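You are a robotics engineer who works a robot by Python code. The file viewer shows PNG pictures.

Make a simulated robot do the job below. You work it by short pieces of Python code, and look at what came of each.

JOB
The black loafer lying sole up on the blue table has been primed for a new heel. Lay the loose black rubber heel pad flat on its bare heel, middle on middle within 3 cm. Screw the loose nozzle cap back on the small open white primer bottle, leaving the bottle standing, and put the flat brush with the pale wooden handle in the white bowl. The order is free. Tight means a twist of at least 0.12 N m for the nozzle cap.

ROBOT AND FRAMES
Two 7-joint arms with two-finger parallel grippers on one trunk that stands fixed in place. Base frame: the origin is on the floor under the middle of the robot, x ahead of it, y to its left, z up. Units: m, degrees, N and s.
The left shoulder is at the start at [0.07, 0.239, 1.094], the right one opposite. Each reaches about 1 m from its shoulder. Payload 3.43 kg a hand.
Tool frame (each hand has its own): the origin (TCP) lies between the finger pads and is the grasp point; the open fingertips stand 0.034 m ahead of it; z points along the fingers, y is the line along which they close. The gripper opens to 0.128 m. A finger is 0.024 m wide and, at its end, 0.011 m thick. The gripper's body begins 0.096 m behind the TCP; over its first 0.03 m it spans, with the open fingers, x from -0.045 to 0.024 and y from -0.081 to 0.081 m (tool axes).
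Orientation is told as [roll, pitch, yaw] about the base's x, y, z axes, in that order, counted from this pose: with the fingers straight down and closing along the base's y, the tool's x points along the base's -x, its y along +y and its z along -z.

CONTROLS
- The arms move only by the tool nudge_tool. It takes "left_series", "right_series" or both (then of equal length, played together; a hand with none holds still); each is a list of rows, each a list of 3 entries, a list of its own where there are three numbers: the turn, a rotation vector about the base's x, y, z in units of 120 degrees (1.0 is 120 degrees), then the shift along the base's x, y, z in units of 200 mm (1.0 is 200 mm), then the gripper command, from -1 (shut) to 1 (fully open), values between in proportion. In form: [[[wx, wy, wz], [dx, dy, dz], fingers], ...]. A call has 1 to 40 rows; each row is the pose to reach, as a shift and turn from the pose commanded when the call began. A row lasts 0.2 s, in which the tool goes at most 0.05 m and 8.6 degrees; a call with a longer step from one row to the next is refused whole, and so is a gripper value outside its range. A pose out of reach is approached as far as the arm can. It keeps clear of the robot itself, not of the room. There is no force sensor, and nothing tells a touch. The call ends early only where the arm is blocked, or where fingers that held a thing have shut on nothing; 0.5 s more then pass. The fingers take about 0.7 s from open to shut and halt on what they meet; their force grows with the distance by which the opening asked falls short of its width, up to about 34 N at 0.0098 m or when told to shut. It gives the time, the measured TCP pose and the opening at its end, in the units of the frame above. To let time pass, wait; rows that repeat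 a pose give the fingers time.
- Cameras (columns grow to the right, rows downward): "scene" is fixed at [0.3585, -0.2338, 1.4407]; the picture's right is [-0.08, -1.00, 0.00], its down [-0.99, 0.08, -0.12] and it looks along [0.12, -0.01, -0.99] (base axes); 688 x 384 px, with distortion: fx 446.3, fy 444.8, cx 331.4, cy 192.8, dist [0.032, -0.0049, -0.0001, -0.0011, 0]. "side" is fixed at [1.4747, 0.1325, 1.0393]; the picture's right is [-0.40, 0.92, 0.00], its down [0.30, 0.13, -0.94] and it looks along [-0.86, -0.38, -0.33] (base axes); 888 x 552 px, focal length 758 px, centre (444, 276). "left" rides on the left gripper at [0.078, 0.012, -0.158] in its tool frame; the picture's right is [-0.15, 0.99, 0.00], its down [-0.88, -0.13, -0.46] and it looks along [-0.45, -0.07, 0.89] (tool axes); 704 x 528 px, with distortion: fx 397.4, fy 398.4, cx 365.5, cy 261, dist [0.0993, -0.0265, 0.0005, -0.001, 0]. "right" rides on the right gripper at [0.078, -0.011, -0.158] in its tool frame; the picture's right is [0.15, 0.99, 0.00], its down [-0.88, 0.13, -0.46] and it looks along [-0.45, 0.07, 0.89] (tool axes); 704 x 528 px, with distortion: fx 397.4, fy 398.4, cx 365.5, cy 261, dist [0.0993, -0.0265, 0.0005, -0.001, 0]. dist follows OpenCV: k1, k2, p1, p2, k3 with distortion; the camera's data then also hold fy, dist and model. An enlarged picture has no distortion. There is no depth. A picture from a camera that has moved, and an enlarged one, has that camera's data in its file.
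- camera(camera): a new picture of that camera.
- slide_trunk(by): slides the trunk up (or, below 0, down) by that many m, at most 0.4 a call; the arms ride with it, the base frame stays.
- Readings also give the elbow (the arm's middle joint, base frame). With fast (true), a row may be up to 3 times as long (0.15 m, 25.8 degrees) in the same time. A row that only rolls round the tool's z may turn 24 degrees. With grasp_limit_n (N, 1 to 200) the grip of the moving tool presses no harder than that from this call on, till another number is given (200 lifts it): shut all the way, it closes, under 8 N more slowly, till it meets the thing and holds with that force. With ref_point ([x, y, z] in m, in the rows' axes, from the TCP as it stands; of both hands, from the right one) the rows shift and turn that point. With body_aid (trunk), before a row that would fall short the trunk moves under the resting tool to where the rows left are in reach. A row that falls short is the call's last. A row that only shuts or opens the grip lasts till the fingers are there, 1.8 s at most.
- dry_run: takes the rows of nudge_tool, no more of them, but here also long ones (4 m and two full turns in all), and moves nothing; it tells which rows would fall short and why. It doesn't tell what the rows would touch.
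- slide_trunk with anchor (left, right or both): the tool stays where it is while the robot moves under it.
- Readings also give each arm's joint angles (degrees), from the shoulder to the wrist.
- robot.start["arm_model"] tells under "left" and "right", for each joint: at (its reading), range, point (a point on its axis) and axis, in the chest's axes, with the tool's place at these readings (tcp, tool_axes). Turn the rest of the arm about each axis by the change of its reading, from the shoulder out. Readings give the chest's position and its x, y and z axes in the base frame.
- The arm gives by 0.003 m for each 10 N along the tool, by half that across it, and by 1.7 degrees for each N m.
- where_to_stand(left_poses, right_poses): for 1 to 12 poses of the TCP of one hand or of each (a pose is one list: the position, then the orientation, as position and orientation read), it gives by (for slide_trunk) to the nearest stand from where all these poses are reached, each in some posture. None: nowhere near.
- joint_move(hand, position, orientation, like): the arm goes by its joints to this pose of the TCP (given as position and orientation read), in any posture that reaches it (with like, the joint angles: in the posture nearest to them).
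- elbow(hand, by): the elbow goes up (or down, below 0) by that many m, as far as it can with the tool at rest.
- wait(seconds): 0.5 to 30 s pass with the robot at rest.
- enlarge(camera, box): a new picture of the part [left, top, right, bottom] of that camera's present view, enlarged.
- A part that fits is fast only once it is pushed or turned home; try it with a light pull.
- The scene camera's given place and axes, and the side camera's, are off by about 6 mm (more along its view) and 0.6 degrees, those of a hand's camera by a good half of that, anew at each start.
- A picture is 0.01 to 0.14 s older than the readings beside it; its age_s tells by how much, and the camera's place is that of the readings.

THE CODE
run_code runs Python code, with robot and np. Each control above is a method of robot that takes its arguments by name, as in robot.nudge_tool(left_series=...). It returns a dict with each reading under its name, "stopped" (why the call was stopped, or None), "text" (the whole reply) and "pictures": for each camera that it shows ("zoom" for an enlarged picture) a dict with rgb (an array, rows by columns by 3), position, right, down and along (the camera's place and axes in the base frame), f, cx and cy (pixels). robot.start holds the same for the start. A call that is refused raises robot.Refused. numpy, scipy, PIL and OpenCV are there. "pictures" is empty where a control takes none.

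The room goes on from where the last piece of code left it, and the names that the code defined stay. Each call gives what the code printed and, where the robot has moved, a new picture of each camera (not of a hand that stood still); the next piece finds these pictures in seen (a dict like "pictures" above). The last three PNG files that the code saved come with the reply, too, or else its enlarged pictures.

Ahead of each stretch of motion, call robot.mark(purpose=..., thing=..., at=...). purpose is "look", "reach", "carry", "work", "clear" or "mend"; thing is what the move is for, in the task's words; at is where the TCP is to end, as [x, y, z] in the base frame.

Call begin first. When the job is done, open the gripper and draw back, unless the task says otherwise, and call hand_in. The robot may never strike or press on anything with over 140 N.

Request:
begin()

```text
The code runs in /workdir/runs/start0.
clock: 0.0
left_position: [0.5213, -0.0186, 0.8175]
left_orientation: [0.0, 0.1, 0.1]
left_finger_gap: 0.128
left_joint angles: [67.1, 11.7, -67.7, 105.9, 71.7, -111.7, 86.3]
left_elbow: [0.4663, 0.2979, 0.9407]
right_position: [0.3193, -0.4141, 0.7831]
right_orientation: [0.0, 0.3, 0.1]
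right_finger_gap: 0.1281
right_joint angles: [6.8, 89.4, -22.8, 144.2, 76.5, -81.2, 55.3]
right_elbow: [0.103, -0.6673, 1.0801]
trunk travel left (down, up): [-0.574, 0.366]
chest position: [0.0032, -0.0019, 1.0933]
chest axes: [[1.0, 0.0002, -0.0031], [-0.0002, 1.0, 0.0018], [0.0031, -0.0018, 1.0]]
at 0 s; pictures: scene, right, left, side
```

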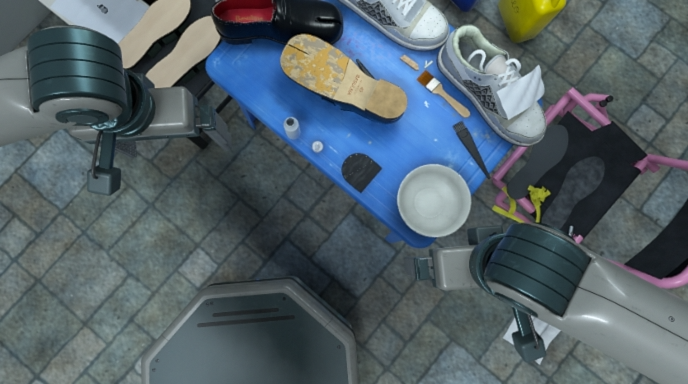

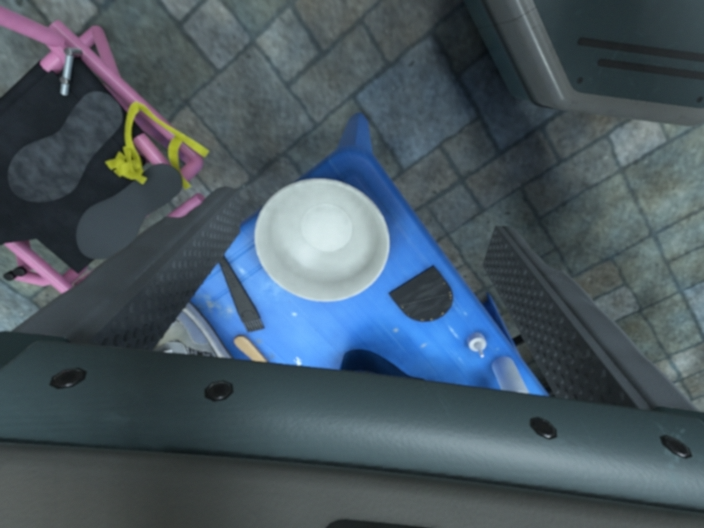

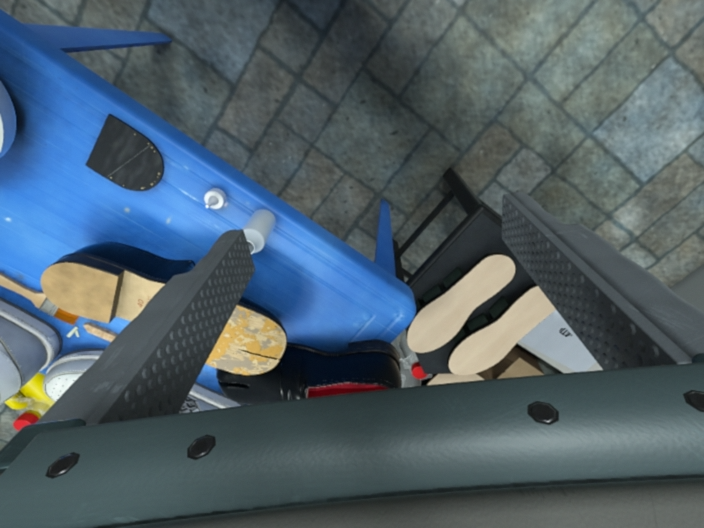

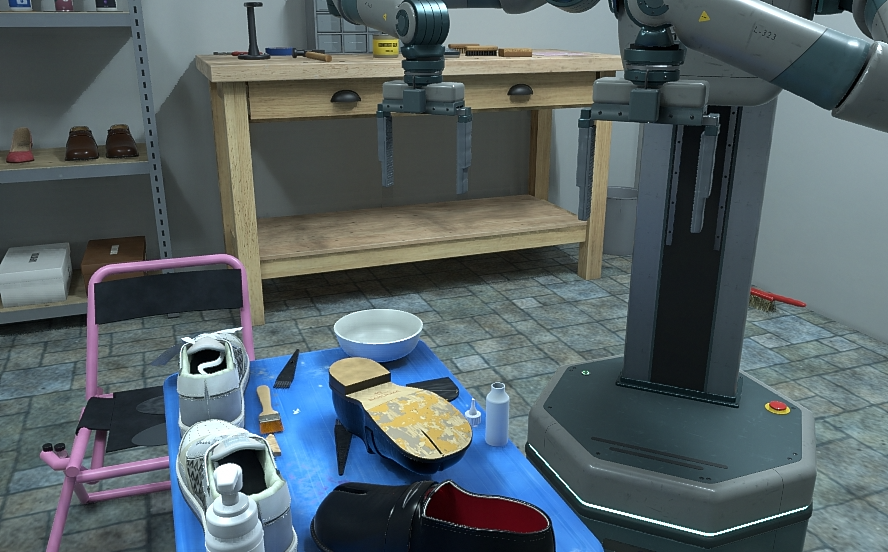

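```python
import json
from PIL import Image
S=robot.start
print(S.keys())
for k,v in S['pictures'].items():
    print(k,{a:(b if a!='rgb' else b.shape) for a,b in v.items()})
print(json.dumps(S['arm_model'],default=str))
def zoom(cam,box,name):
    r=robot.enlarge(camera=cam,box=box)
    p=r['pictures']['zoom']
    Image.fromarray(p['rgb']).save(name+'.png')
    return p
z1=zoom('scene',[260,20,490,200],'z1')
z2=zoom('side',[240,290,540,490],'z2')
print({a:(b if a!='rgb' else b.shape) for a,b in z1.items()})
```

```text
dict_keys(['stopped', 'text', 'clock', 'left_position', 'left_orientation', 'left_finger_gap', 'left_joint angles', 'left_elbow', 'right_position', 'right_orientation', 'right_finger_gap', 'right_joint angles', 'right_elbow', 'trunk travel left (down, up)', 'chest position', 'chest axes', 'pictures', 'arm_model'])
scene {'position': array([ 0.3585, -0.2338,  1.4407]), 'right': array([-0.0809, -0.9967,  0.    ]), 'down': array([-0.9899,  0.0804, -0.1165]), 'along': array([ 0.1162, -0.0094, -0.9932]), 'f': 446.3, 'cx': 331.4, 'cy': 192.8, 'fy': 444.8, 'dist': array([ 0.032 , -0.0049, -0.0001, -0.0011,  0.    ]), 'model': 'radial', 'age_s': 0.021, 'rgb': (384, 688, 3)}
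right {'position': array([ 0.2425, -0.4259,  0.9415]), 'right': array([-1.471e-01,  9.892e-01,  9.000e-04]), 'down': array([0.8821, 0.1307, 0.4525]), 'along': array([ 0.4475,  0.0673, -0.8917]), 'f': 397.4, 'cx': 365.5, 'cy': 261.0, 'fy': 398.4, 'dist': array([ 0.0993, -0.0265,  0.0005, -0.001 ,  0.    ]), 'model': 'radial', 'age_s': 0.03, 'rgb': (528, 704, 3)}
left {'position': array([ 0.445 , -0.0079,  0.9766]), 'right': array([0.1465, 0.9892, 0.0034]), 'down': array([ 0.881 , -0.132 ,  0.4544]), 'along': array([ 0.45  , -0.0637, -0.8908]), 'f': 397.4, 'cx': 365.5, 'cy': 261.0, 'fy': 398.4, 'dist': array([ 0.0993, -0.0265,  0.0005, -0.001 ,  0.    ]), 'model': 'radial', 'age_s': 0.047, 'rgb': (528, 704, 3)}
side {'position': array([1.4747, 0.1325, 1.0393]), 'right': array([-0.403 ,  0.9152,  0.    ]), 'down': array([ 0.3032,  0.1335, -0.9435]), 'along': array([-0.8635, -0.3802, -0.3312]), 'f': 758.3, 'cx': 444.0, 'cy': 276.0, 'age_s': 0.023, 'rgb': (552, 888, 3)}
{"left": {"at": [67.14, 11.67, -67.74, 105.86, 71.67, -111.68, 86.25], "range": [[-66.0, 170.0], [-23.0, 147.0], [-147.0, 147.0], [2.0, 144.0], [-164.0, 164.0], [-115.0, 115.0], [-172.0, 172.0]], "point": [[0.0666, 0.1653, 0.0003], [0.0666, 0.2414, 0.0001], [0.1828, 0.2673, -0.0485], [0.4641, 0.2982, -0.1527], [0.5018, 0.1967, -0.1221], [0.5154, -0.0153, -0.037], [0.5157, -0.0155, -0.092]], "axis": [[0.0, -1.0, 0.0018], [0.3856, 0.0017, 0.9227], [-0.9036, -0.2016, 0.378], [-0.2862, -0.3727, -0.8827], [-0.0597, 0.9264, -0.3717], [-0.9978, -0.0663, -0.0049], [-0.005, 0.0022, 1.0]], "slides": [false, false, false, false, false, false, false], "tcp": [0.5166, -0.0159, -0.273], "tool_axes": [[-1.0, -0.0009, -0.005], [-0.0009, 1.0, -0.0022], [0.005, -0.0022, -1.0]]}, "right": {"at": [6.79, 89.4, -22.78, 144.2, 76.55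, -81.23, 55.31], "range": [[-66.0, 170.0], [-23.0, 147.0], [-147.0, 147.0], [2.0, 144.0], [-164.0, 164.0], [-115.0, 115.0], [-172.0, 172.0]], "point": [[0.0666, -0.1613, 0.0009], [0.0666, -0.2374, 0.001], [0.0668, -0.366, -0.0001], [0.0986, -0.6657, -0.0116], [0.1846, -0.5971, -0.0354], [0.3131, -0.411, -0.0703], [0.3133, -0.4111, -0.1253]], "axis": [[0.0, -1.0, 0.0018], [-0.9926, -0.0002, -0.1212], [0.0013, -1.0, -0.0086], [0.2726, -0.0079, 0.9621], [0.5617, 0.8132, -0.1524], [0.8231, -0.5679, 0.0039], [0.0033, -0.0022, -1.0]], "slides": [false, false, false, false, false, false, false], "tcp": [0.3139, -0.4115, -0.3063], "tool_axes": [[-1.0, -0.0015, -0.0033], [-0.0015, 1.0, -0.0022], [0.0033, -0.0022, -1.0]]}}
{'position': array([ 0.3585, -0.2338,  1.4407]), 'right': array([-0.0809, -0.9967,  0.    ]), 'down': array([-0.9899,  0.0804, -0.1165]), 'along': array([ 0.1162, -0.0094, -0.9932]), 'f': 948.7, 'cx': 251.6, 'cy': 366.8, 'age_s': 0.021, 'rgb': (382, 688, 3)}
at 0 s; pictures: z1.png, z2.png
```

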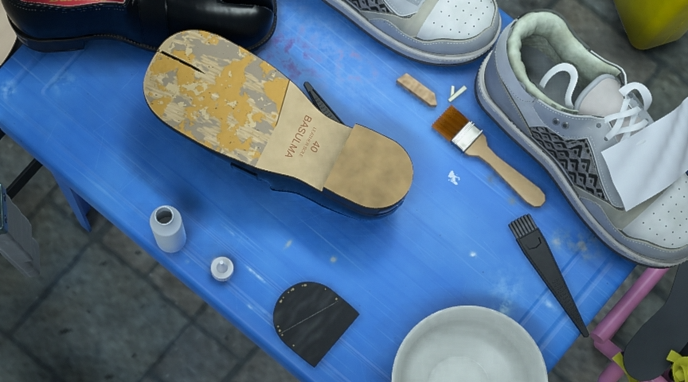

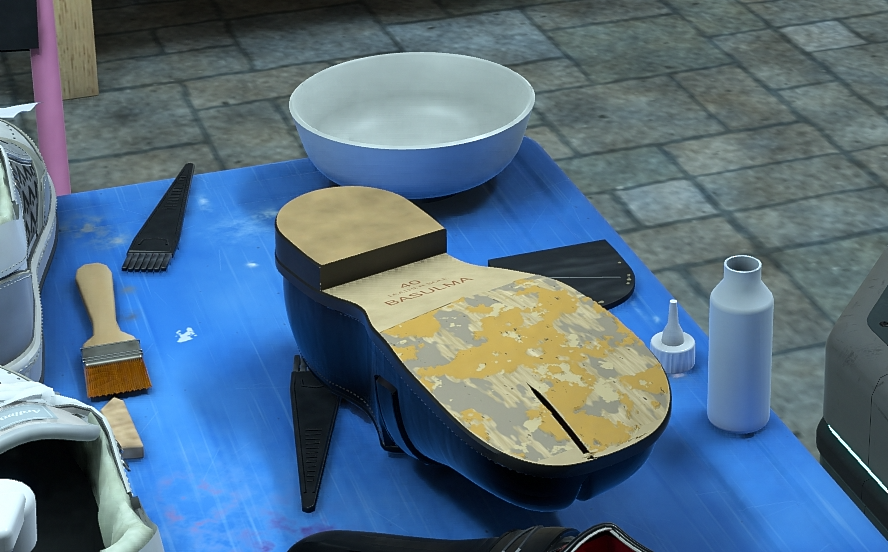

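```python
import cv2
def ray(p,u,v):
    f=p['f']; fy=p.get('fy',f)
    if 'dist' in p and p['dist'] is not None:
        K=np.array([[f,0,p['cx']],[0,fy,p['cy']],[0,0,1]])
        x,y=cv2.undistortPoints(np.array([[[u,v]]],float),K,np.array(p['dist'],float))[0,0]
    else:
        x=(u-p['cx'])/f; y=(v-p['cy'])/fy
    d=np.array(p['along'])+x*np.array(p['right'])+y*np.array(p['down'])
    return np.array(p['position']), d/np.linalg.norm(d)
def tri(*obs):
    A=np.zeros((3,3));b=np.zeros(3);rs=[]
    for p,u,v in obs:
        o,d=ray(p,u,v);M=np.eye(3)-np.outer(d,d);A+=M;b+=M@o;rs.append((o,M))
    x=np.linalg.solve(A,b)
    return x,[round(float(np.linalg.norm(M@(x-o))),4) for o,M in rs]
def onz(p,u,v,z):
    o,d=ray(p,u,v);return o+d*(z-o[2])/d[2]
def proj(p,X):
    d=np.array(X)-p['position'];z=d@p['along'];x=d@p['right']/z;y=d@p['down']/z
    if 'dist' in p:
        k1,k2,p1,p2,k3=p['dist'];r=x*x+y*y;s=1+k1*r+k2*r*r+k3*r**3
        x,y=x*s+2*p1*x*y+p2*(r+2*x*x),y*s+p1*(r+2*y*y)+2*p2*x*y
    return np.array([p['cx']+p['f']*x,p['cy']+p.get('fy',p['f'])*y])
np.set_printoptions(precision=4,suppress=True)
za=zoom('scene',[268,105,340,165],'za')
zb=zoom('side',[440,370,540,460],'zb')
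zc=zoom('left',[185,170,305,270],'zc')
for z in (za,zb,zc): print({a:(b if a!='rgb' else b.shape) for a,b in z.items()})
```

```text
{'position': array([ 0.3585, -0.2338,  1.4407]), 'right': array([-0.0809, -0.9967,  0.    ]), 'down': array([-0.9899,  0.0804, -0.1165]), 'along': array([ 0.1162, -0.0094, -0.9932]), 'f': 2835.8, 'cx': 517.8, 'cy': 559.1, 'age_s': 0.021, 'rgb': (382, 688, 3)}
{'position': array([1.4747, 0.1325, 1.0393]), 'right': array([-0.403 ,  0.9152,  0.    ]), 'down': array([ 0.3032,  0.1335, -0.9435]), 'along': array([-0.8635, -0.3802, -0.3312]), 'f': 4650.9, 'cx': 161.9, 'cy': -576.5, 'age_s': 0.023, 'rgb': (552, 888, 3)}
{'position': array([ 0.445 , -0.0079,  0.9766]), 'right': array([0.1465, 0.9892, 0.0034]), 'down': array([ 0.881 , -0.132 ,  0.4544]), 'along': array([ 0.45  , -0.0637, -0.8908]), 'f': 2105.3, 'cx': 979.7, 'cy': 477.3, 'age_s': 0.047, 'rgb': (525, 704, 3)}
at 0 s; pictures: za.png, zb.png, zc.png
```

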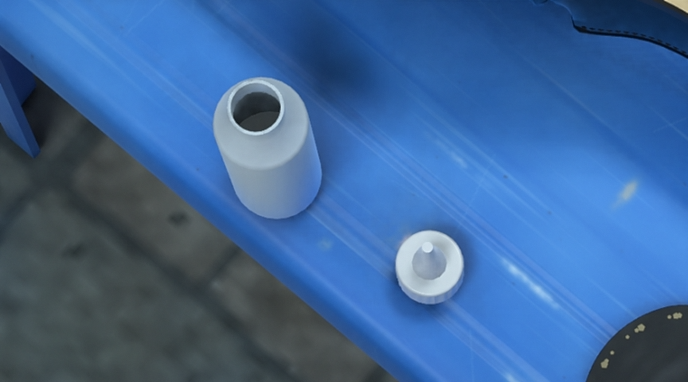

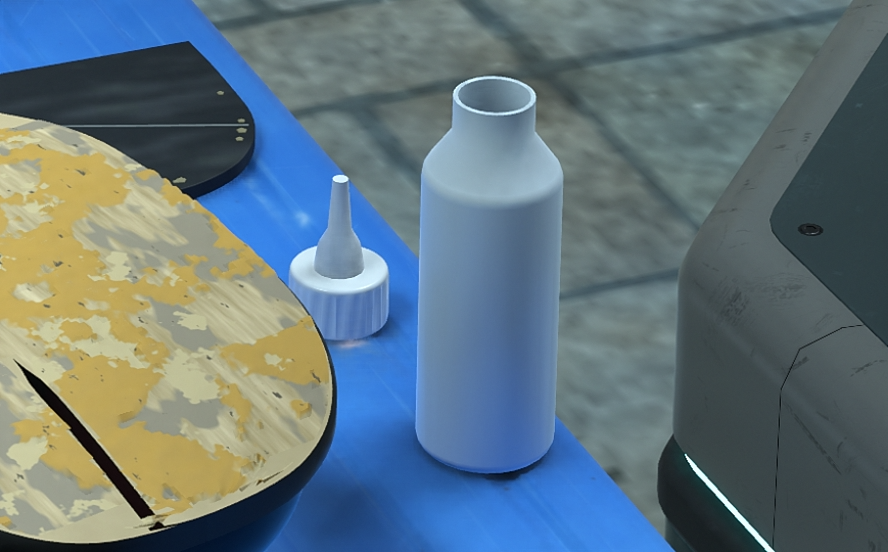

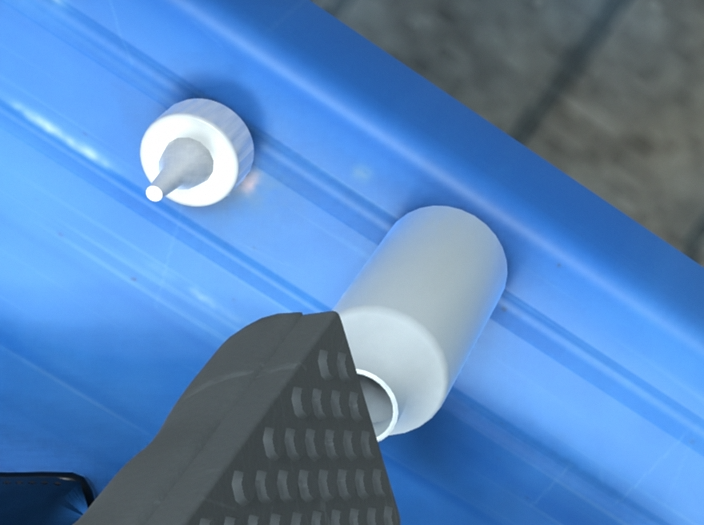

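```python
zd=zoom('right',[380,255,530,400],'zd')
ze=zoom('left',[70,100,190,200],'ze')
zf=zoom('scene',[325,140,400,200],'zf')
```

```text
at 0 s; pictures: zd.png, ze.png, zf.png
```

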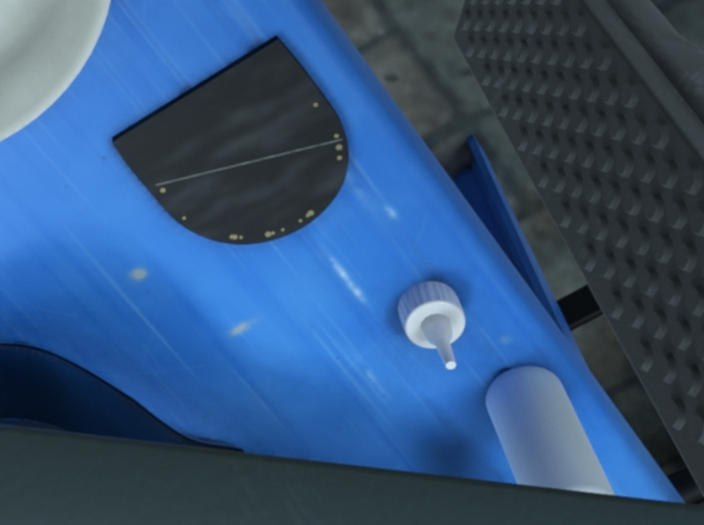

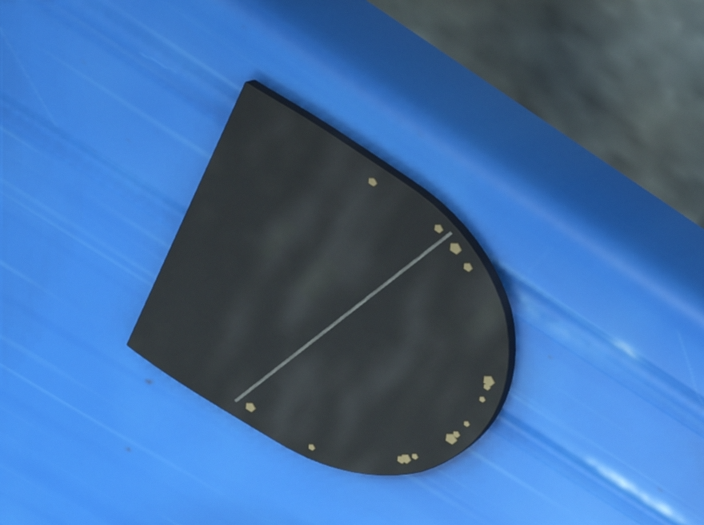

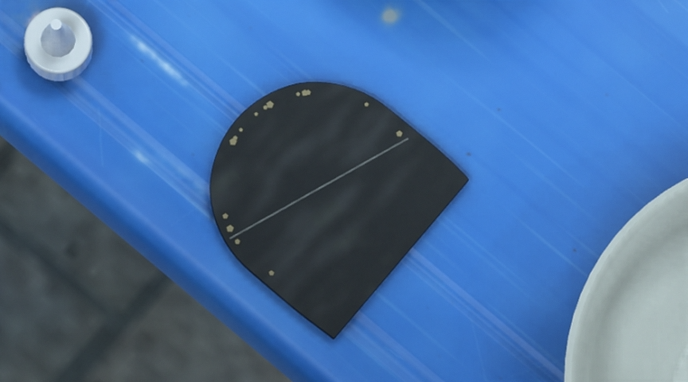

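```python
P={}
P['captip']=[(za,427,247),(zb,340.5,179),(zc,154,193),(zd,450.5,365.5)]
P['padA']=[(zd,277,38),(ze,247,83),(zf,333.5,337),(zb,189,41.5)]
P['padB']=[(zd,113,141),(ze,127.5,345),(zf,468.5,179)]
P['dot1']=[(zd,316,104.5),(ze,372.5,181.5),(zf,271.5,273),(zb,220,92.5)]
P['dot2']=[(zd,339,147),(ze,455,248),(zf,230,228.5),(zb,242,130)]
P['dot3']=[(zd,163,190),(ze,250.5,407),(zf,399,133.5)]
P['dot4']=[(zd,310,213),(ze,488.5,382.5),(zf,233.5,141),(zb,180,180)]
P['mouth']=[(za,255.5,107),(zb,494.5,95.5)]
for k,v in P.items(): print(k,tri(*v))
zg=zoom('scene',[340,50,480,130],'zg')
zh=zoom('side',[250,345,400,460],'zh')
zi=zoom('left',[0,240,150,360],'zi')
```

```text
captip (array([ 0.5755, -0.2184,  0.5147]), [0.0031, 0.0007, 0.002, 0.0016])
padA (array([ 0.4664, -0.3041,  0.4817]), [0.0014, 0.0014, 0.0026, 0.0004])
padB (array([ 0.5168, -0.3548,  0.4831]), [0.0017, 0.0016, 0.0026])
dot1 (array([ 0.4903, -0.2847,  0.4825]), [0.0019, 0.0015, 0.003, 0.0003])
dot2 (array([ 0.5068, -0.2719,  0.4825]), [0.0017, 0.0016, 0.003, 0.0005])
dot3 (array([ 0.5345, -0.3326,  0.4838]), [0.0015, 0.0017, 0.0026])
dot4 (array([ 0.5371, -0.2757,  0.4826]), [0.0017, 0.0019, 0.003, 0.0004])
mouth (array([ 0.6114, -0.1695,  0.5634]), [0.0014, 0.0014])
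at 0 s; pictures: zg.png, zh.png, zi.png
```

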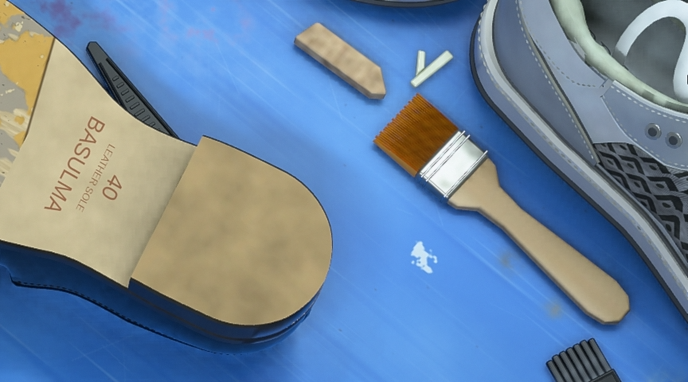

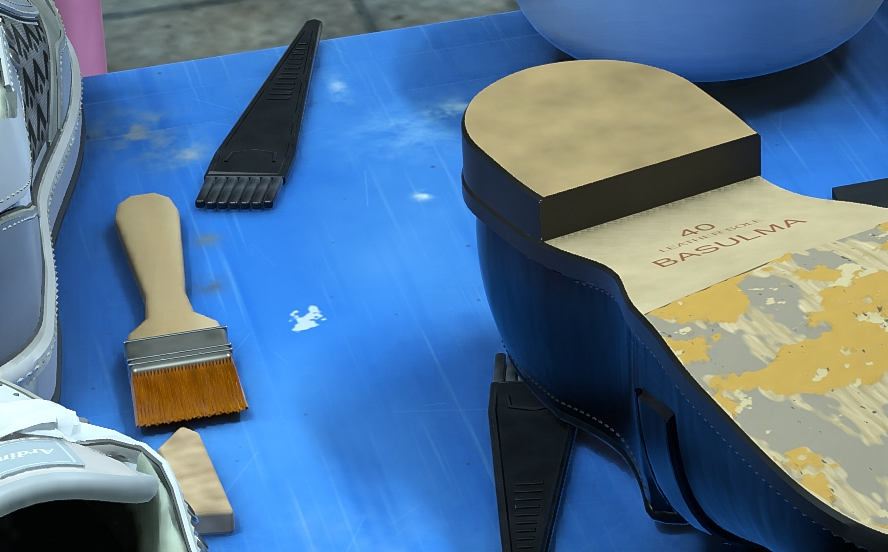

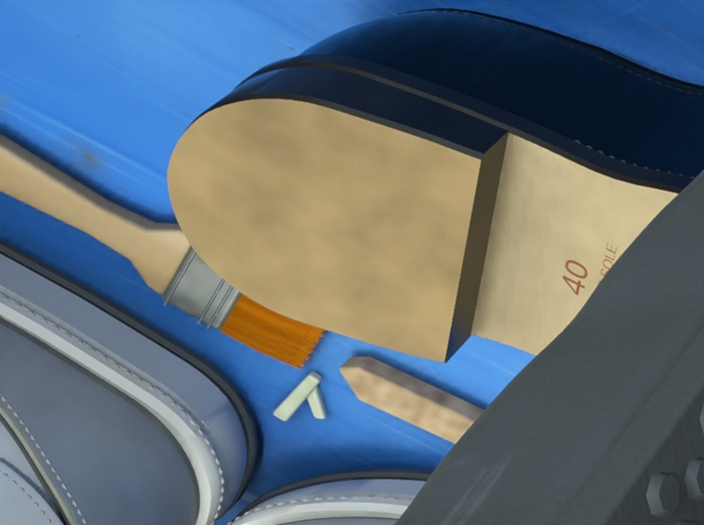

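```python
P['heelFar']=[(zg,202.5,135.5),(zh,541.5,197.5),(zi,445,361)]
P['heelNear']=[(zg,132.5,279),(zh,759,134),(zi,481,158)]
P['sp1']=[(zg,450,54),(zi,279,416)]
P['brA']=[(zg,418,94),(zh,136,425),(zi,304,367)]
P['brB']=[(zg,374,142),(zh,247,407)]
P['brEnd']=[(zg,620,315),(zh,146,195)]
P['ferA']=[(zg,487,152),(zh,125,341),(zi,164,302)]
P['ferB']=[(zg,447,198),(zh,226,326),(zi,191,248)]
P['blot']=[(zg,423,258),(zh,307,319)]
for k,v in P.items(): print(k,tri(*v))
zj=zoom('scene',[385,150,490,250],'zj')
zk=zoom('side',[320,295,470,410],'zk')
zl=zoom('right',[215,160,415,370],'zl')
```

```text
captip (array([ 0.5755, -0.2184,  0.5147]), [0.0031, 0.0007, 0.002, 0.0016])
padA (array([ 0.4664, -0.3041,  0.4817]), [0.0014, 0.0014, 0.0026, 0.0004])
padB (array([ 0.5168, -0.3548,  0.4831]), [0.0017, 0.0016, 0.0026])
dot1 (array([ 0.4903, -0.2847,  0.4825]), [0.0019, 0.0015, 0.003, 0.0003])
dot2 (array([ 0.5068, -0.2719,  0.4825]), [0.0017, 0.0016, 0.003, 0.0005])
dot3 (array([ 0.5345, -0.3326,  0.4838]), [0.0015, 0.0017, 0.0026])
dot4 (array([ 0.5371, -0.2757,  0.4826]), [0.0017, 0.0019, 0.003, 0.0004])
mouth (array([ 0.6114, -0.1695,  0.5634]), [0.0014, 0.0014])
heelFar (array([ 0.6901, -0.3596,  0.5607]), [0.0019, 0.0012, 0.002])
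heelNear (array([ 0.6297, -0.3232,  0.5601]), [0.0026, 0.0019, 0.0024])
sp1 (array([ 0.7495, -0.4908,  0.4833]), [0.0019, 0.0019])
brA (array([ 0.7318, -0.4738,  0.4824]), [0.0022, 0.0003, 0.0022])
brB (array([ 0.7086, -0.4516,  0.4809]), [0.0003, 0.0003])
brEnd (array([ 0.6159, -0.5555,  0.4842]), [0.0001, 0.0001])
ferA (array([ 0.699 , -0.502 ,  0.4867]), [0.0014, 0.0007, 0.0016])
ferB (array([ 0.6792, -0.4807,  0.4875]), [0.0023, 0.0021, 0.0032])
blot (array([ 0.6522, -0.4693,  0.477 ]), [0.0004, 0.0004])
at 0 s; pictures: zj.png, zk.png, zl.png
```

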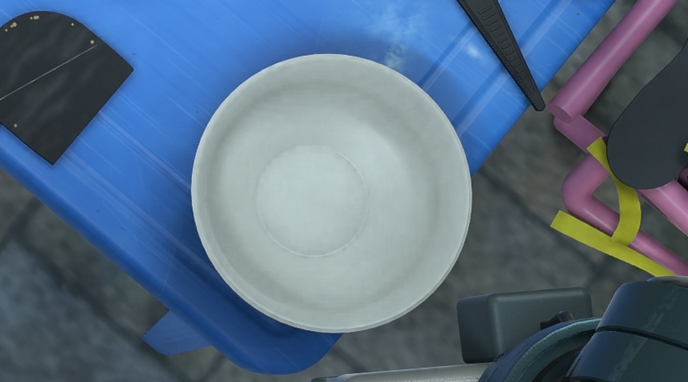

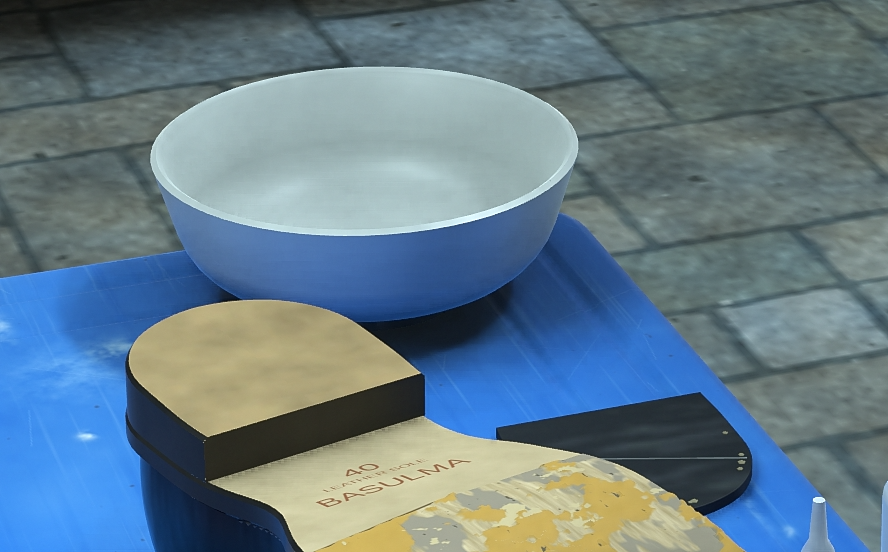

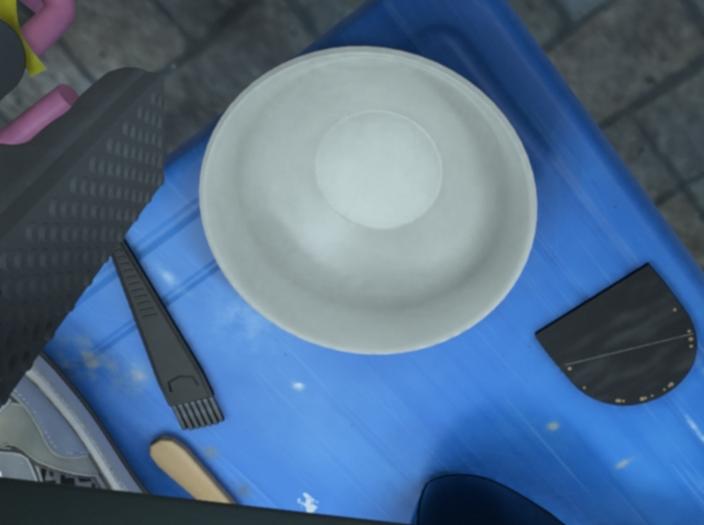

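```python
from scipy.optimize import least_squares
from scipy.spatial.transform import Rotation as Rot
for n,z in dict(z1=z1,za=za,zf=zf,zg=zg,zj=zj).items(): z['cam']='scene'
for z in (z2,zb,zh,zk): z['cam']='side'
for z in (zc,ze,zi): z['cam']='left'
for z in (zd,zl): z['cam']='right'
P['padB'].append((zk,497,427.5))
P['blot'].append((zl,308,500))
P['w1']=[(zh,423,196),(zl,298,385),(z1,474,254)]
P['y1']=[(zd,138,274),(zf,390,15)]
P['blk1']=[(zh,319,20),(zj,541,108)]
cams=['scene','side','left','right']
def corr(p,c):
    R=np.array([p['right'],p['down'],p['along']]).T
    R2=R@Rot.from_rotvec(c[3:]).as_matrix()
    q=dict(p);q['position']=p['position']+R@c[:3];q['right'],q['down'],q['along']=R2.T
    return q
def BA(P,skip=()):
    keys=[k for k in P if k not in skip]
    X0=np.array([tri(*P[k])[0] for k in keys])
    sig={'scene':[.004,.004,.006]+[np.radians(.4)]*3,'side':[.004,.004,.006]+[np.radians(.4)]*3,'left':[.002]*3+[np.radians(.22)]*3,'right':[.002]*3+[np.radians(.22)]*3}
    def res(x):
        C={c:x[6*i:6*i+6] for i,c in enumerate(cams)};X=x[24:].reshape(-1,3);r=[]
        for k,Xk in zip(keys,X):
            for p,u,v in P[k]:
                q=corr(p,C[p['cam']]);r+=list((proj(q,Xk)-[u,v])/1.2)
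        for c in cams: r+=list(C[c]/sig[c])
        return np.array(r)
    s=least_squares(res,np.r_[np.zeros(24),X0.ravel()],loss='soft_l1',x_scale=0.003)
    C={c:s.x[6*i:6*i+6] for i,c in enumerate(cams)}
    X=dict(zip(keys,s.x[24:].reshape(-1,3)))
    return C,X,s
C,X,s=BA(P,skip=('brEnd','blk1'))
for c in cams: print(c,C[c][:3],np.degrees(C[c][3:]))
cc=lambda p:corr(p,C[p['cam']])
for k in X: print(k,X[k],[np.round(proj(cc(p),X[k])-[u,v],1).tolist() for p,u,v in P[k]])
```

```text
scene [-0.004   0.0006 -0.0029] [ 0.148  -0.0672  0.1265]
side [-0.0019 -0.0016 -0.0016] [-0.0549  0.1266 -0.2484]
left [-0.0008 -0.0004  0.0018] [ 0.2243  0.1376 -0.204 ]
right [ 0.0005  0.0002 -0.0008] [-0.0576 -0.0281 -0.0218]
captip [ 0.5761 -0.2163  0.5154] [[0.4, 0.1], [0.1, -0.2], [0.3, 0.1], [-0.2, -0.1]]
padA [ 0.4672 -0.3018  0.4824] [[1.3, 0.7], [-0.4, -0.0], [0.4, 0.4], [-0.1, 0.6]]
padB [ 0.5178 -0.3527  0.4826] [[-0.4, 0.2], [0.1, -0.0], [-0.3, 0.3], [-0.0, -0.1]]
dot1 [ 0.491  -0.2825  0.4831] [[-0.3, -0.5], [-0.3, 0.4], [0.0, -0.2], [0.9, 0.1]]
dot2 [ 0.5075 -0.2697  0.4832] [[0.1, -0.3], [-0.0, 0.1], [0.0, -0.1], [0.1, -0.0]]
dot3 [ 0.5356 -0.3304  0.4833] [[0.1, -0.3], [-0.1, 0.2], [-0.1, -0.0]]
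dot4 [ 0.5379 -0.2735  0.4832] [[-0.2, 0.1], [-0.2, -0.3], [-0.1, -0.5], [0.3, 0.1]]
mouth [ 0.614  -0.1661  0.566 ] [[-0.3, 0.1], [-0.2, -0.0]]
heelFar [ 0.6909 -0.3569  0.5607] [[0.2, 0.7], [0.1, 0.1], [0.0, 0.5]]
heelNear [ 0.6306 -0.3203  0.5607] [[-1.6, -0.4], [-2.1, -0.6], [0.3, -0.9]]
sp1 [ 0.7511 -0.4883  0.4813] [[0.1, 0.1], [0.0, 0.1]]
brA [ 0.7329 -0.4709  0.4821] [[-0.2, -0.5], [1.0, 1.2], [-2.3, 0.3]]
brB [ 0.7111 -0.448   0.4822] [[0.2, -0.1], [0.1, 0.0]]
ferA [ 0.7    -0.4992  0.4863] [[0.6, 0.5], [0.2, 0.0], [0.3, 0.4]]
ferB [ 0.6797 -0.4776  0.4879] [[0.1, -0.9], [-1.3, -6.0], [2.5, -4.5]]
blot [ 0.6544 -0.4657  0.4779] [[0.1, 0.5], [0.2, 0.2], [-0.6, 1.0]]
w1 [ 0.5717 -0.4767  0.4786] [[-0.4, -0.2], [0.2, -0.2], [-1.3, 0.2]]
y1 [ 0.5783 -0.3317  0.479 ] [[0.2, -0.1], [0.2, -0.1]]
at 0 s; pictures: none, as the robot has not moved
```

```python
ZT=0.478
def fitcircle(obs,x0):
    # horizontal circle cx,cy,z,r to edge points
    def res(x):
        r=[]
        for p,pts in obs:
            q=cc(p)
            for u,v in pts:
                w=onz(q,u,v,x[2]); r.append(np.hypot(*(w[:2]-x[:2]))-x[3])
        return np.array(r)
    s=least_squares(res,x0);return s.x,np.abs(s.fun).max()
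print('bowl rim',fitcircle([(zj,[(330,54),(192,195),(471,195),(333,332)]),(zk,[(151,158),(578,147),(365,67),(362,235)]),(zl,[(368,46),(200,200),(537,205),(372,354)])],[0.43,-.47,.53,.07]))
print('bowl floor',fitcircle([(zj,[(313,145),(257,201),(369,201),(313,257)]),(zl,[(378,110),(316,170),(442,170),(380,229)])],[0.43,-.47,.48,.03]))
print('mouth',fitcircle([(za,[(255,79),(228,107),(283,107),(256,135)]),(zb,[(453,95),(536,97),(495,76),(494,116)]),(zc,[(398,410),(380,379)])],[0.61,-.166,.566,.01]))
print('cap top',fitcircle([(za,[(430,230),(396,263),(463,263),(430,295)]),(zc,[(140,157),(238,163),(187,113),(191,206)]),(zb,[(289,268),(389,268),(338,293)])],[0.576,-.216,.49,.01]))
# pad outline
q=cc(zf)
pad=[onz(q,u,v,.483) for u,v in [(333.5,337),(468.5,179),(392,111),(355,89),(315,82),(275,90),(240,116),(217,155),(210,190),(217,228),(245,268)]]
print(np.array(pad))
q=cc(zg)
heel=[onz(q,u,v,.5607) for u,v in [(132.5,279),(202.5,135.5),(280,170),(315,197),(331,240),(322,283),(290,315),(250,324),(205,314)]]
print(np.array(heel))
q=cc(zh)
print(np.array([onz(q,u,v,.5607) for u,v in [(759,134),(541.5,197.5),(480,150),(464,120),(480,90),(530,67),(590,60),(650,67),(700,87)]]))
```

```text
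bowl rim (array([ 0.4343, -0.4455,  0.5342,  0.0751]), np.float64(0.00037073928076296336))
bowl floor (array([ 0.4336, -0.4453,  0.4885,  0.0313]), np.float64(0.0008682466205293289))
mouth (array([ 0.6141, -0.1661,  0.566 ,  0.009 ]), np.float64(0.000350583743420476))
cap top (array([ 0.5761, -0.2162,  0.492 ,  0.0115]), np.float64(0.00034151091930142465))
[[ 0.4673 -0.3016  0.483 ]
 [ 0.5179 -0.3527  0.483 ]
 [ 0.5437 -0.3288  0.483 ]
 [ 0.5525 -0.3168  0.483 ]
 [ 0.5561 -0.3033  0.483 ]
 [ 0.5544 -0.2893  0.483 ]
 [ 0.5463 -0.2764  0.483 ]
 [ 0.5334 -0.2674  0.483 ]
 [ 0.5215 -0.2639  0.483 ]
 [ 0.5081 -0.2652  0.483 ]
 [ 0.4935 -0.2736  0.483 ]]
[[ 0.6304 -0.321   0.5607]
 [ 0.6913 -0.3568  0.5607]
 [ 0.6732 -0.3885  0.5607]
 [ 0.66   -0.4023  0.5607]
 [ 0.6405 -0.4071  0.5607]
 [ 0.6219 -0.4014  0.5607]
 [ 0.6091 -0.3863  0.5607]
 [ 0.6066 -0.369   0.5607]
 [ 0.6126 -0.3503  0.5607]]
[[ 0.6305 -0.3196  0.5607]
 [ 0.6907 -0.3571  0.5607]
 [ 0.6727 -0.3883  0.5607]
 [ 0.6581 -0.4027  0.5607]
 [ 0.639  -0.409   0.5607]
 [ 0.6192 -0.4036  0.5607]
 [ 0.6075 -0.3895  0.5607]
 [ 0.6043 -0.3705  0.5607]
 [ 0.6102 -0.3501  0.5607]]
at 0 s; pictures: none, as the robot has not moved
```

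```python
zm=zoom('side',[350,60,500,210],'zm');zm['cam']='side'
zn=zoom('side',[160,315,320,465],'zn');zn['cam']='side'
zo=zoom('scene',[400,15,560,155],'zo');zo['cam']='scene'
```

```text
at 0 s; pictures: zm.png, zn.png, zo.png
```

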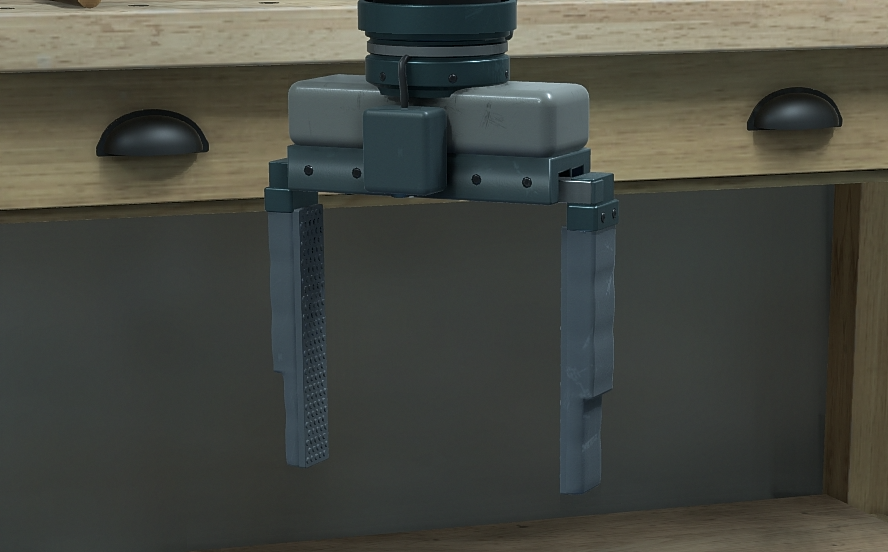

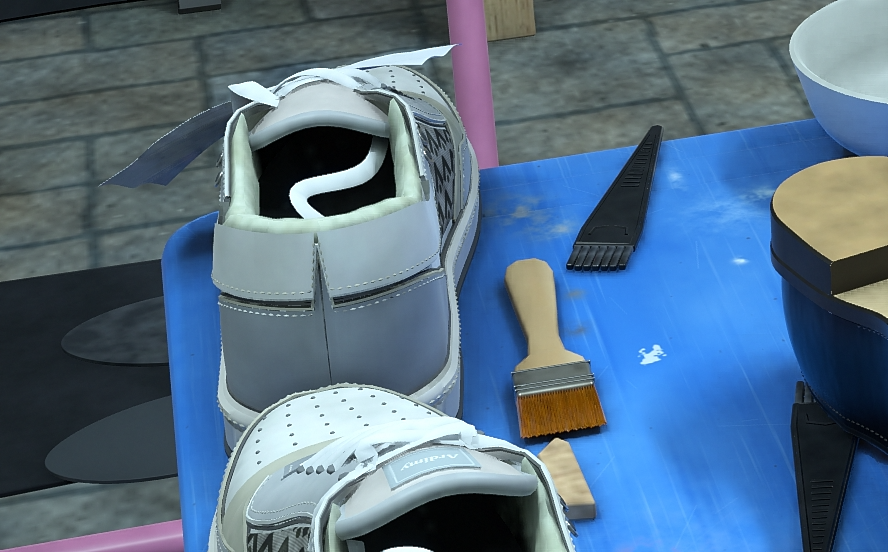

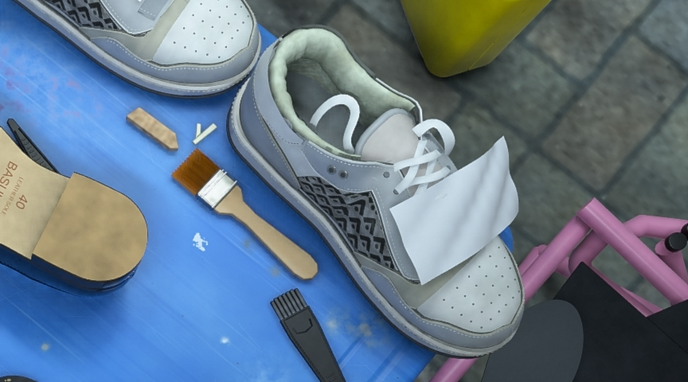

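```python
print('paper near corner',tri((cc(zo),421,285),(cc(zn),456,45)))
print('paper far corner',tri((cc(zo),504,136),(cc(zn),100,184)))
print('heel top',tri((cc(zo),290,33),(cc(zn),316,232)))
print('tongue',tri((cc(zo),372,125),(cc(zn),318,112)))
print('lace',tri((cc(zo),423,150),(cc(zn),320,72)))
q=cc(zg)
bA=(X['brA']+X['brB'])/2
bE=onz(q,621,316,.486)
ax=(bA-bE)[:2];L=np.linalg.norm(ax);ax/=L;nx=np.array([ax[1],-ax[0]])
print(bA,bE,L,np.degrees(np.arctan2(ax[1],ax[0])))
def bl(w): return np.round([(w[:2]-bE[:2])@ax,(w[:2]-bE[:2])@nx],4)
for u,v in [(499,188),(478,208),(520,206),(500,228),(560,239),(540,263),(600,270),(580,301),(620,288),(596,319),(487,152),(447,198)]: print((u,v),bl(onz(q,u,v,.487)))
print('sneaker edge')
for u,v in [(475,80),(520,135),(570,180),(620,228),(660,275)]: print(bl(onz(q,u,v,.481)))
print('paper',bl(onz(cc(zo),421,285,.57)),bl(onz(cc(zo),390,209,.58)))
# side view of brush outline to get its height
q=cc(zh)
for z in (.484,.486,.488,.490):
    print(z,[bl(onz(q,u,v,z)) for u,v in [(146,194),(116,215),(178,212),(147,315),(187,305)]])
AM=S['arm_model']
def fk(hand,qd,chest=None):
    m=AM[hand];T=np.eye(4);pts=[]
    for i in range(7):
        p=np.array(m['point'][i]);a=np.array(m['axis'][i]);a=a/np.linalg.norm(a)
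        pts.append(T[:3,:3]@p+T[:3,3])
        R=Rot.from_rotvec(a*np.radians(qd[i]-m['at'][i])).as_matrix()
        M=np.eye(4);M[:3,:3]=R;M[:3,3]=p-R@p;T=T@M
    tcp=T[:3,:3]@np.array(m['tcp'])+T[:3,3];Rt=T[:3,:3]@np.array(m['tool_axes']).T
    ch=chest or S
    Rc=np.array(ch['chest axes']).T;pc=np.array(ch['chest position'])
    return Rc@tcp+pc,Rc@Rt,np.array(pts)@Rc.T+pc
print(fk('right',S['right_joint angles']))
```

```text
paper near corner (array([ 0.5838, -0.6072,  0.5603]), [0.0013, 0.0013])
paper far corner (array([ 0.7041, -0.699 ,  0.5294]), [0.0001, 0.0001])
heel top (array([ 0.7764, -0.5229,  0.5792]), [0.0028, 0.0028])
tongue (array([ 0.7019, -0.5784,  0.5828]), [0.0023, 0.0023])
lace (array([ 0.675 , -0.6063,  0.5864]), [0.0032, 0.0032])
[ 0.722  -0.4595  0.4822] [ 0.6172 -0.5518  0.486 ] 0.13972399475231484 41.39305093713282
(499, 188) [0.0817 0.006 ]
(478, 208) [ 0.0823 -0.0079]
(520, 206) [0.0688 0.0063]
(500, 228) [ 0.0685 -0.0079]
(560, 239) [0.0449 0.0074]
(540, 263) [ 0.0439 -0.0076]
(600, 270) [0.0216 0.0092]
(580, 301) [ 0.0184 -0.0082]
(620, 288) [0.0092 0.0092]
(596, 319) [ 0.0074 -0.0095]
(487, 152) [0.0974 0.015 ]
(447, 198) [ 0.0959 -0.0143]
sneaker edge
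[0.1256 0.0398]
[0.0923 0.0345]
[0.0607 0.0345]
[0.0284 0.0333]
[-0.0001  0.0294]
paper [-0.0604  0.0134] [-0.0055  0.0359]
0.484 [array([-0.002 ,  0.0008]), array([0.0099, 0.0113]), array([ 0.0137, -0.008 ]), array([0.0786, 0.0075]), array([ 0.076 , -0.0048])]
0.486 [array([0.0019, 0.0009]), array([0.0138, 0.0114]), array([ 0.0176, -0.0078]), array([0.0823, 0.0076]), array([ 0.0796, -0.0046])]
0.488 [array([0.0059, 0.0011]), array([0.0177, 0.0116]), array([ 0.0214, -0.0075]), array([0.0859, 0.0078]), array([ 0.0833, -0.0044])]
0.49 [array([0.0098, 0.0013]), array([0.0216, 0.0117]), array([ 0.0253, -0.0073]), array([0.0896, 0.008 ]), array([ 0.0869, -0.0041])]
(array([ 0.3164, -0.4128,  0.7852]), array([[-1.    , -0.002 ,  0.001 ],
       [-0.002 ,  1.    , -0.0005],
       [-0.001 , -0.0005, -1.    ]]), array([[ 0.0698, -0.1632,  1.0937],
       [ 0.0699, -0.2393,  1.0937],
       [ 0.0701, -0.3679,  1.0923],
       [ 0.1019, -0.6676,  1.0802],
       [ 0.1878, -0.5989,  1.0562],
       [ 0.3162, -0.4127,  1.0212],
       [ 0.3162, -0.4127,  0.9662]]))
at 0 s; pictures: none, as the robot has not moved
```

```python
from scipy.interpolate import PchipInterpolator
R0=np.diag([-1.,1.,-1.])
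def Rrpy(o): return Rot.from_euler('xyz',o,degrees=True).as_matrix()@R0
g2c=lambda g:float(np.clip(g/0.064-1,-1,1))
# commanded state: x,y,z,roll,pitch,yaw,gap
CMD={'left':np.r_[S['left_position'],0,0,0,.128],'right':np.r_[S['right_position'],0,0,0,.128]}
def path(hand,wps,vmax=.042,wmax=8.0,n=None,smooth=True):
    """wps: list of 7-vectors (absolute). Smooth path through them; returns states per row."""
    W=np.array([CMD[hand]]+[np.array(w,float) for w in wps])
    d=[max(np.linalg.norm(b[:3]-a[:3])/vmax,np.linalg.norm(b[3:6]-a[3:6])/wmax,.3) for a,b in zip(W[:-1],W[1:])]
    t=np.r_[0,np.cumsum(d)];f=PchipInterpolator(t,W)
    tt=np.linspace(0,t[-1],600);Q=f(tt)
    ds=np.maximum(np.maximum(np.linalg.norm(np.diff(Q[:,:3],axis=0),axis=1)/vmax,np.linalg.norm(np.diff(Q[:,3:6],axis=0),axis=1)/wmax),1e-6)
    sN=np.r_[0,np.cumsum(ds)];Ltot=sN[-1]
    N=n or int(np.ceil(Ltot+1.8))
    w=np.ones(N)
    if N>=4: w[0]=.45;w[1]=.9;w[-1]=.25;w[-2]=.62
    elif N==3: w[:]=[.7,1,.5]
    u=np.cumsum(w)/w.sum()*Ltot
    return f(np.interp(u,sN,tt))
def rows(hand,Q):
    c=CMD[hand];Rc=Rrpy(c[3:6]);out=[];prev=np.zeros(3)
    for q in Q:
        w=Rot.from_matrix(Rrpy(q[3:6])@Rc.T).as_rotvec();a=np.linalg.norm(w)
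        if a>1e-9:
            cand=[w/a*(a+2*np.pi*k) for k in (-1,0,1)];w=min(cand,key=lambda x:np.linalg.norm(x-prev))
        prev=w
        out.append([(np.degrees(w)/120).tolist(),((q[:3]-c[:3])/.2).tolist(),g2c(q[6])])
    return out
LAST=S
def show(r):
    for h in ('right','left'):
        print(h,r[h+'_position'],r[h+'_orientation'],r[h+'_finger_gap'],r[h+'_joint angles'],'cmd',CMD[h])
    print('clock',r['clock'],'stopped',r['stopped'],'chest',r['chest position'])
def play(right=None,left=None,**kw):
    global LAST
    a={}
    if right is not None: a['right_series']=rows('right',right)
    if left is not None: a['left_series']=rows('left',left)
    r=robot.nudge_tool(**a,**kw)
    if right is not None: CMD['right']=np.array(right[-1],float)
    if left is not None: CMD['left']=np.array(left[-1],float)
    LAST=r;show(r)
    if r['stopped']: print(r['text'])
    return r
def dry(right=None,left=None):
    a={}
    if right is not None: a['right_series']=rows('right',right)
    if left is not None: a['left_series']=rows('left',left)
    r=robot.dry_run(**a);print(r['text']);return r
gb=bE[:2]+ax*0.060+nx*(-0.0005)
print(gb)
print(robot.where_to_stand(right_poses=[[*gb,.513,0,0,41.4],[.44,-.46,.555,0,18,110],[.576,-.216,.514,0,0,180],[.614,-.166,.6,0,0,180],[.515,-.305,.513,0,0,-135],[.64,-.37,.596,0,0,58.7]],left_poses=[[.606,-.153,.52,0,-65,-55]])['text'])
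Q=path('right',[[gb[0]-.03,gb[1]+.008,.675,0,0,39,.04],[*gb,.63,0,0,41.4,.03]])
print(Q)
dry(right=Q)
dry(right=np.array([[*gb,.65,0,0,41.4,.03],[*gb,.513,0,0,41.4,.03],[*gb,.63,0,0,41.4,.03],[.44,-.46,.555,0,18,110,.03],[.576,-.216,.62,0,0,185,.03],[.576,-.216,.514,0,0,185,.03],[.614,-.166,.6,0,0,185,.03],[.614,-.166,.6,0,0,60,.03],[.614,-.166,.6,0,0,-60,.03],[.614,-.166,.6,0,0,-125,.03]]))
```

```text
[ 0.6618 -0.5118]
by: -0.2
[[ 0.3364 -0.4191  0.7829  0.      0.      2.4178  0.1235]
 [ 0.3705 -0.4291  0.7808  0.      0.      7.1967  0.1145]
 [ 0.4081 -0.4402  0.7759  0.      0.     12.3846  0.1044]
 [ 0.4454 -0.451   0.7682  0.      0.     17.3943  0.0943]
 [ 0.4819 -0.4616  0.7576  0.      0.     22.1677  0.0842]
 [ 0.5176 -0.4718  0.7439  0.      0.     26.6421  0.0742]
 [ 0.5521 -0.4816  0.7274  0.      0.     30.7542  0.0642]
 [ 0.5853 -0.491   0.7081  0.      0.     34.4425  0.0544]
 [ 0.6171 -0.4998  0.6863  0.      0.     37.6498  0.0446]
 [ 0.645  -0.5073  0.6597  0.      0.     40.1247  0.0357]
 [ 0.6571 -0.5106  0.6386  0.      0.     41.0671  0.0316]
 [ 0.6618 -0.5118  0.63    0.      0.     41.4     0.03  ]]
every row is in reach
every row is in reach
at 0 s; pictures: scene, side
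```

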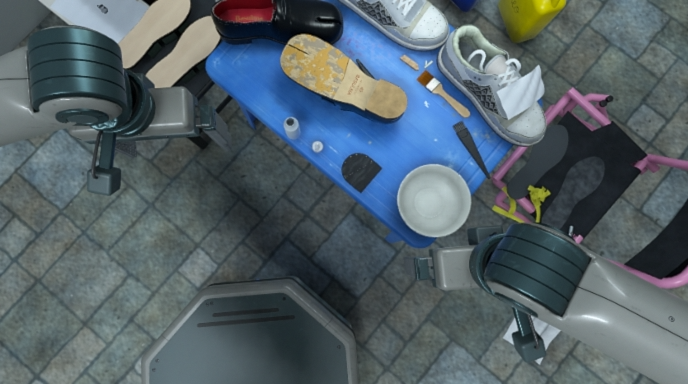

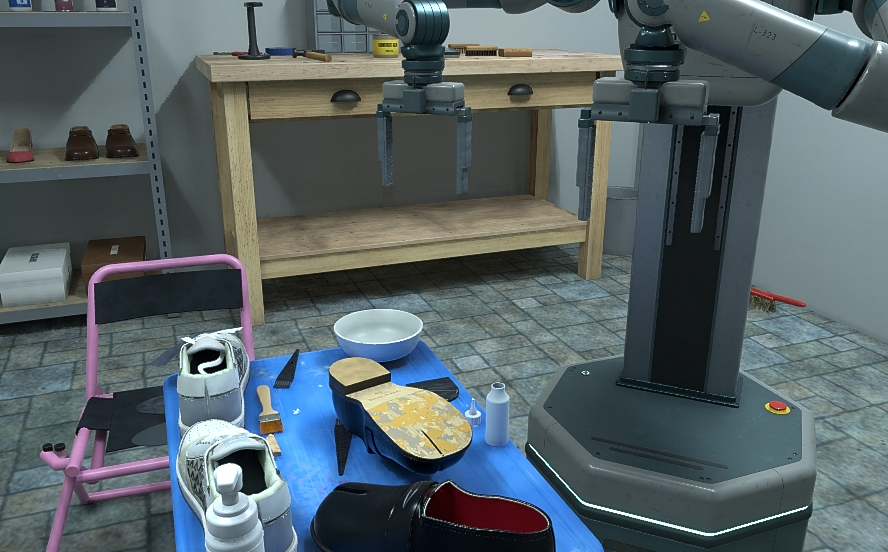

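```python
for p in [[*gb,.513,0,0,41.4],[.44,-.46,.555,0,18,110],[.576,-.216,.514,0,0,180],[.614,-.166,.6,0,0,180],[.515,-.305,.513,0,0,-135],[.64,-.37,.596,0,0,58.7]]:
    print(p,robot.where_to_stand(right_poses=[p])['text'])
print(Rrpy([0,-65,-55]))
for h in (-40,-55,-70):
  for t in (-55,-65):
    print(h,t,robot.where_to_stand(left_poses=[[.606,-.153,.52,0,t,h]])['text'])
    zz=Rrpy([0,t,h])[:,2]
    dry(left=np.array([[.606-.08*zz[0],-.153-.08*zz[1],.55,0,t,h,.06],[.606,-.153,.52,0,t,h,.06]]))
```

```text
[np.float64(0.6618318678381144), np.float64(-0.5117934022679874), 0.513, 0, 0, 41.4] by: -0.3
[0.44, -0.46, 0.555, 0, 18, 110] by: 0.0
[0.576, -0.216, 0.514, 0, 0, 180] by: 0.0
[0.614, -0.166, 0.6, 0, 0, 180] by: 0.0
[0.515, -0.305, 0.513, 0, 0, -135] by: 0.0
[0.64, -0.37, 0.596, 0, 0, 58.7] by: -0.1
[[-0.2424  0.8192  0.5198]
 [ 0.3462  0.5736 -0.7424]
 [-0.9063  0.     -0.4226]]
-40 -55 by: -0.1
every row is in reach
-40 -65 by: -0.1
every row is in reach
-55 -55 by: -0.1
every row is in reach
-55 -65 by: -0.1
every row is in reach
-70 -55 by: -0.1
every row is in reach
-70 -65 by: -0.2
every row is in reach
at 0 s; pictures: scene, side
```

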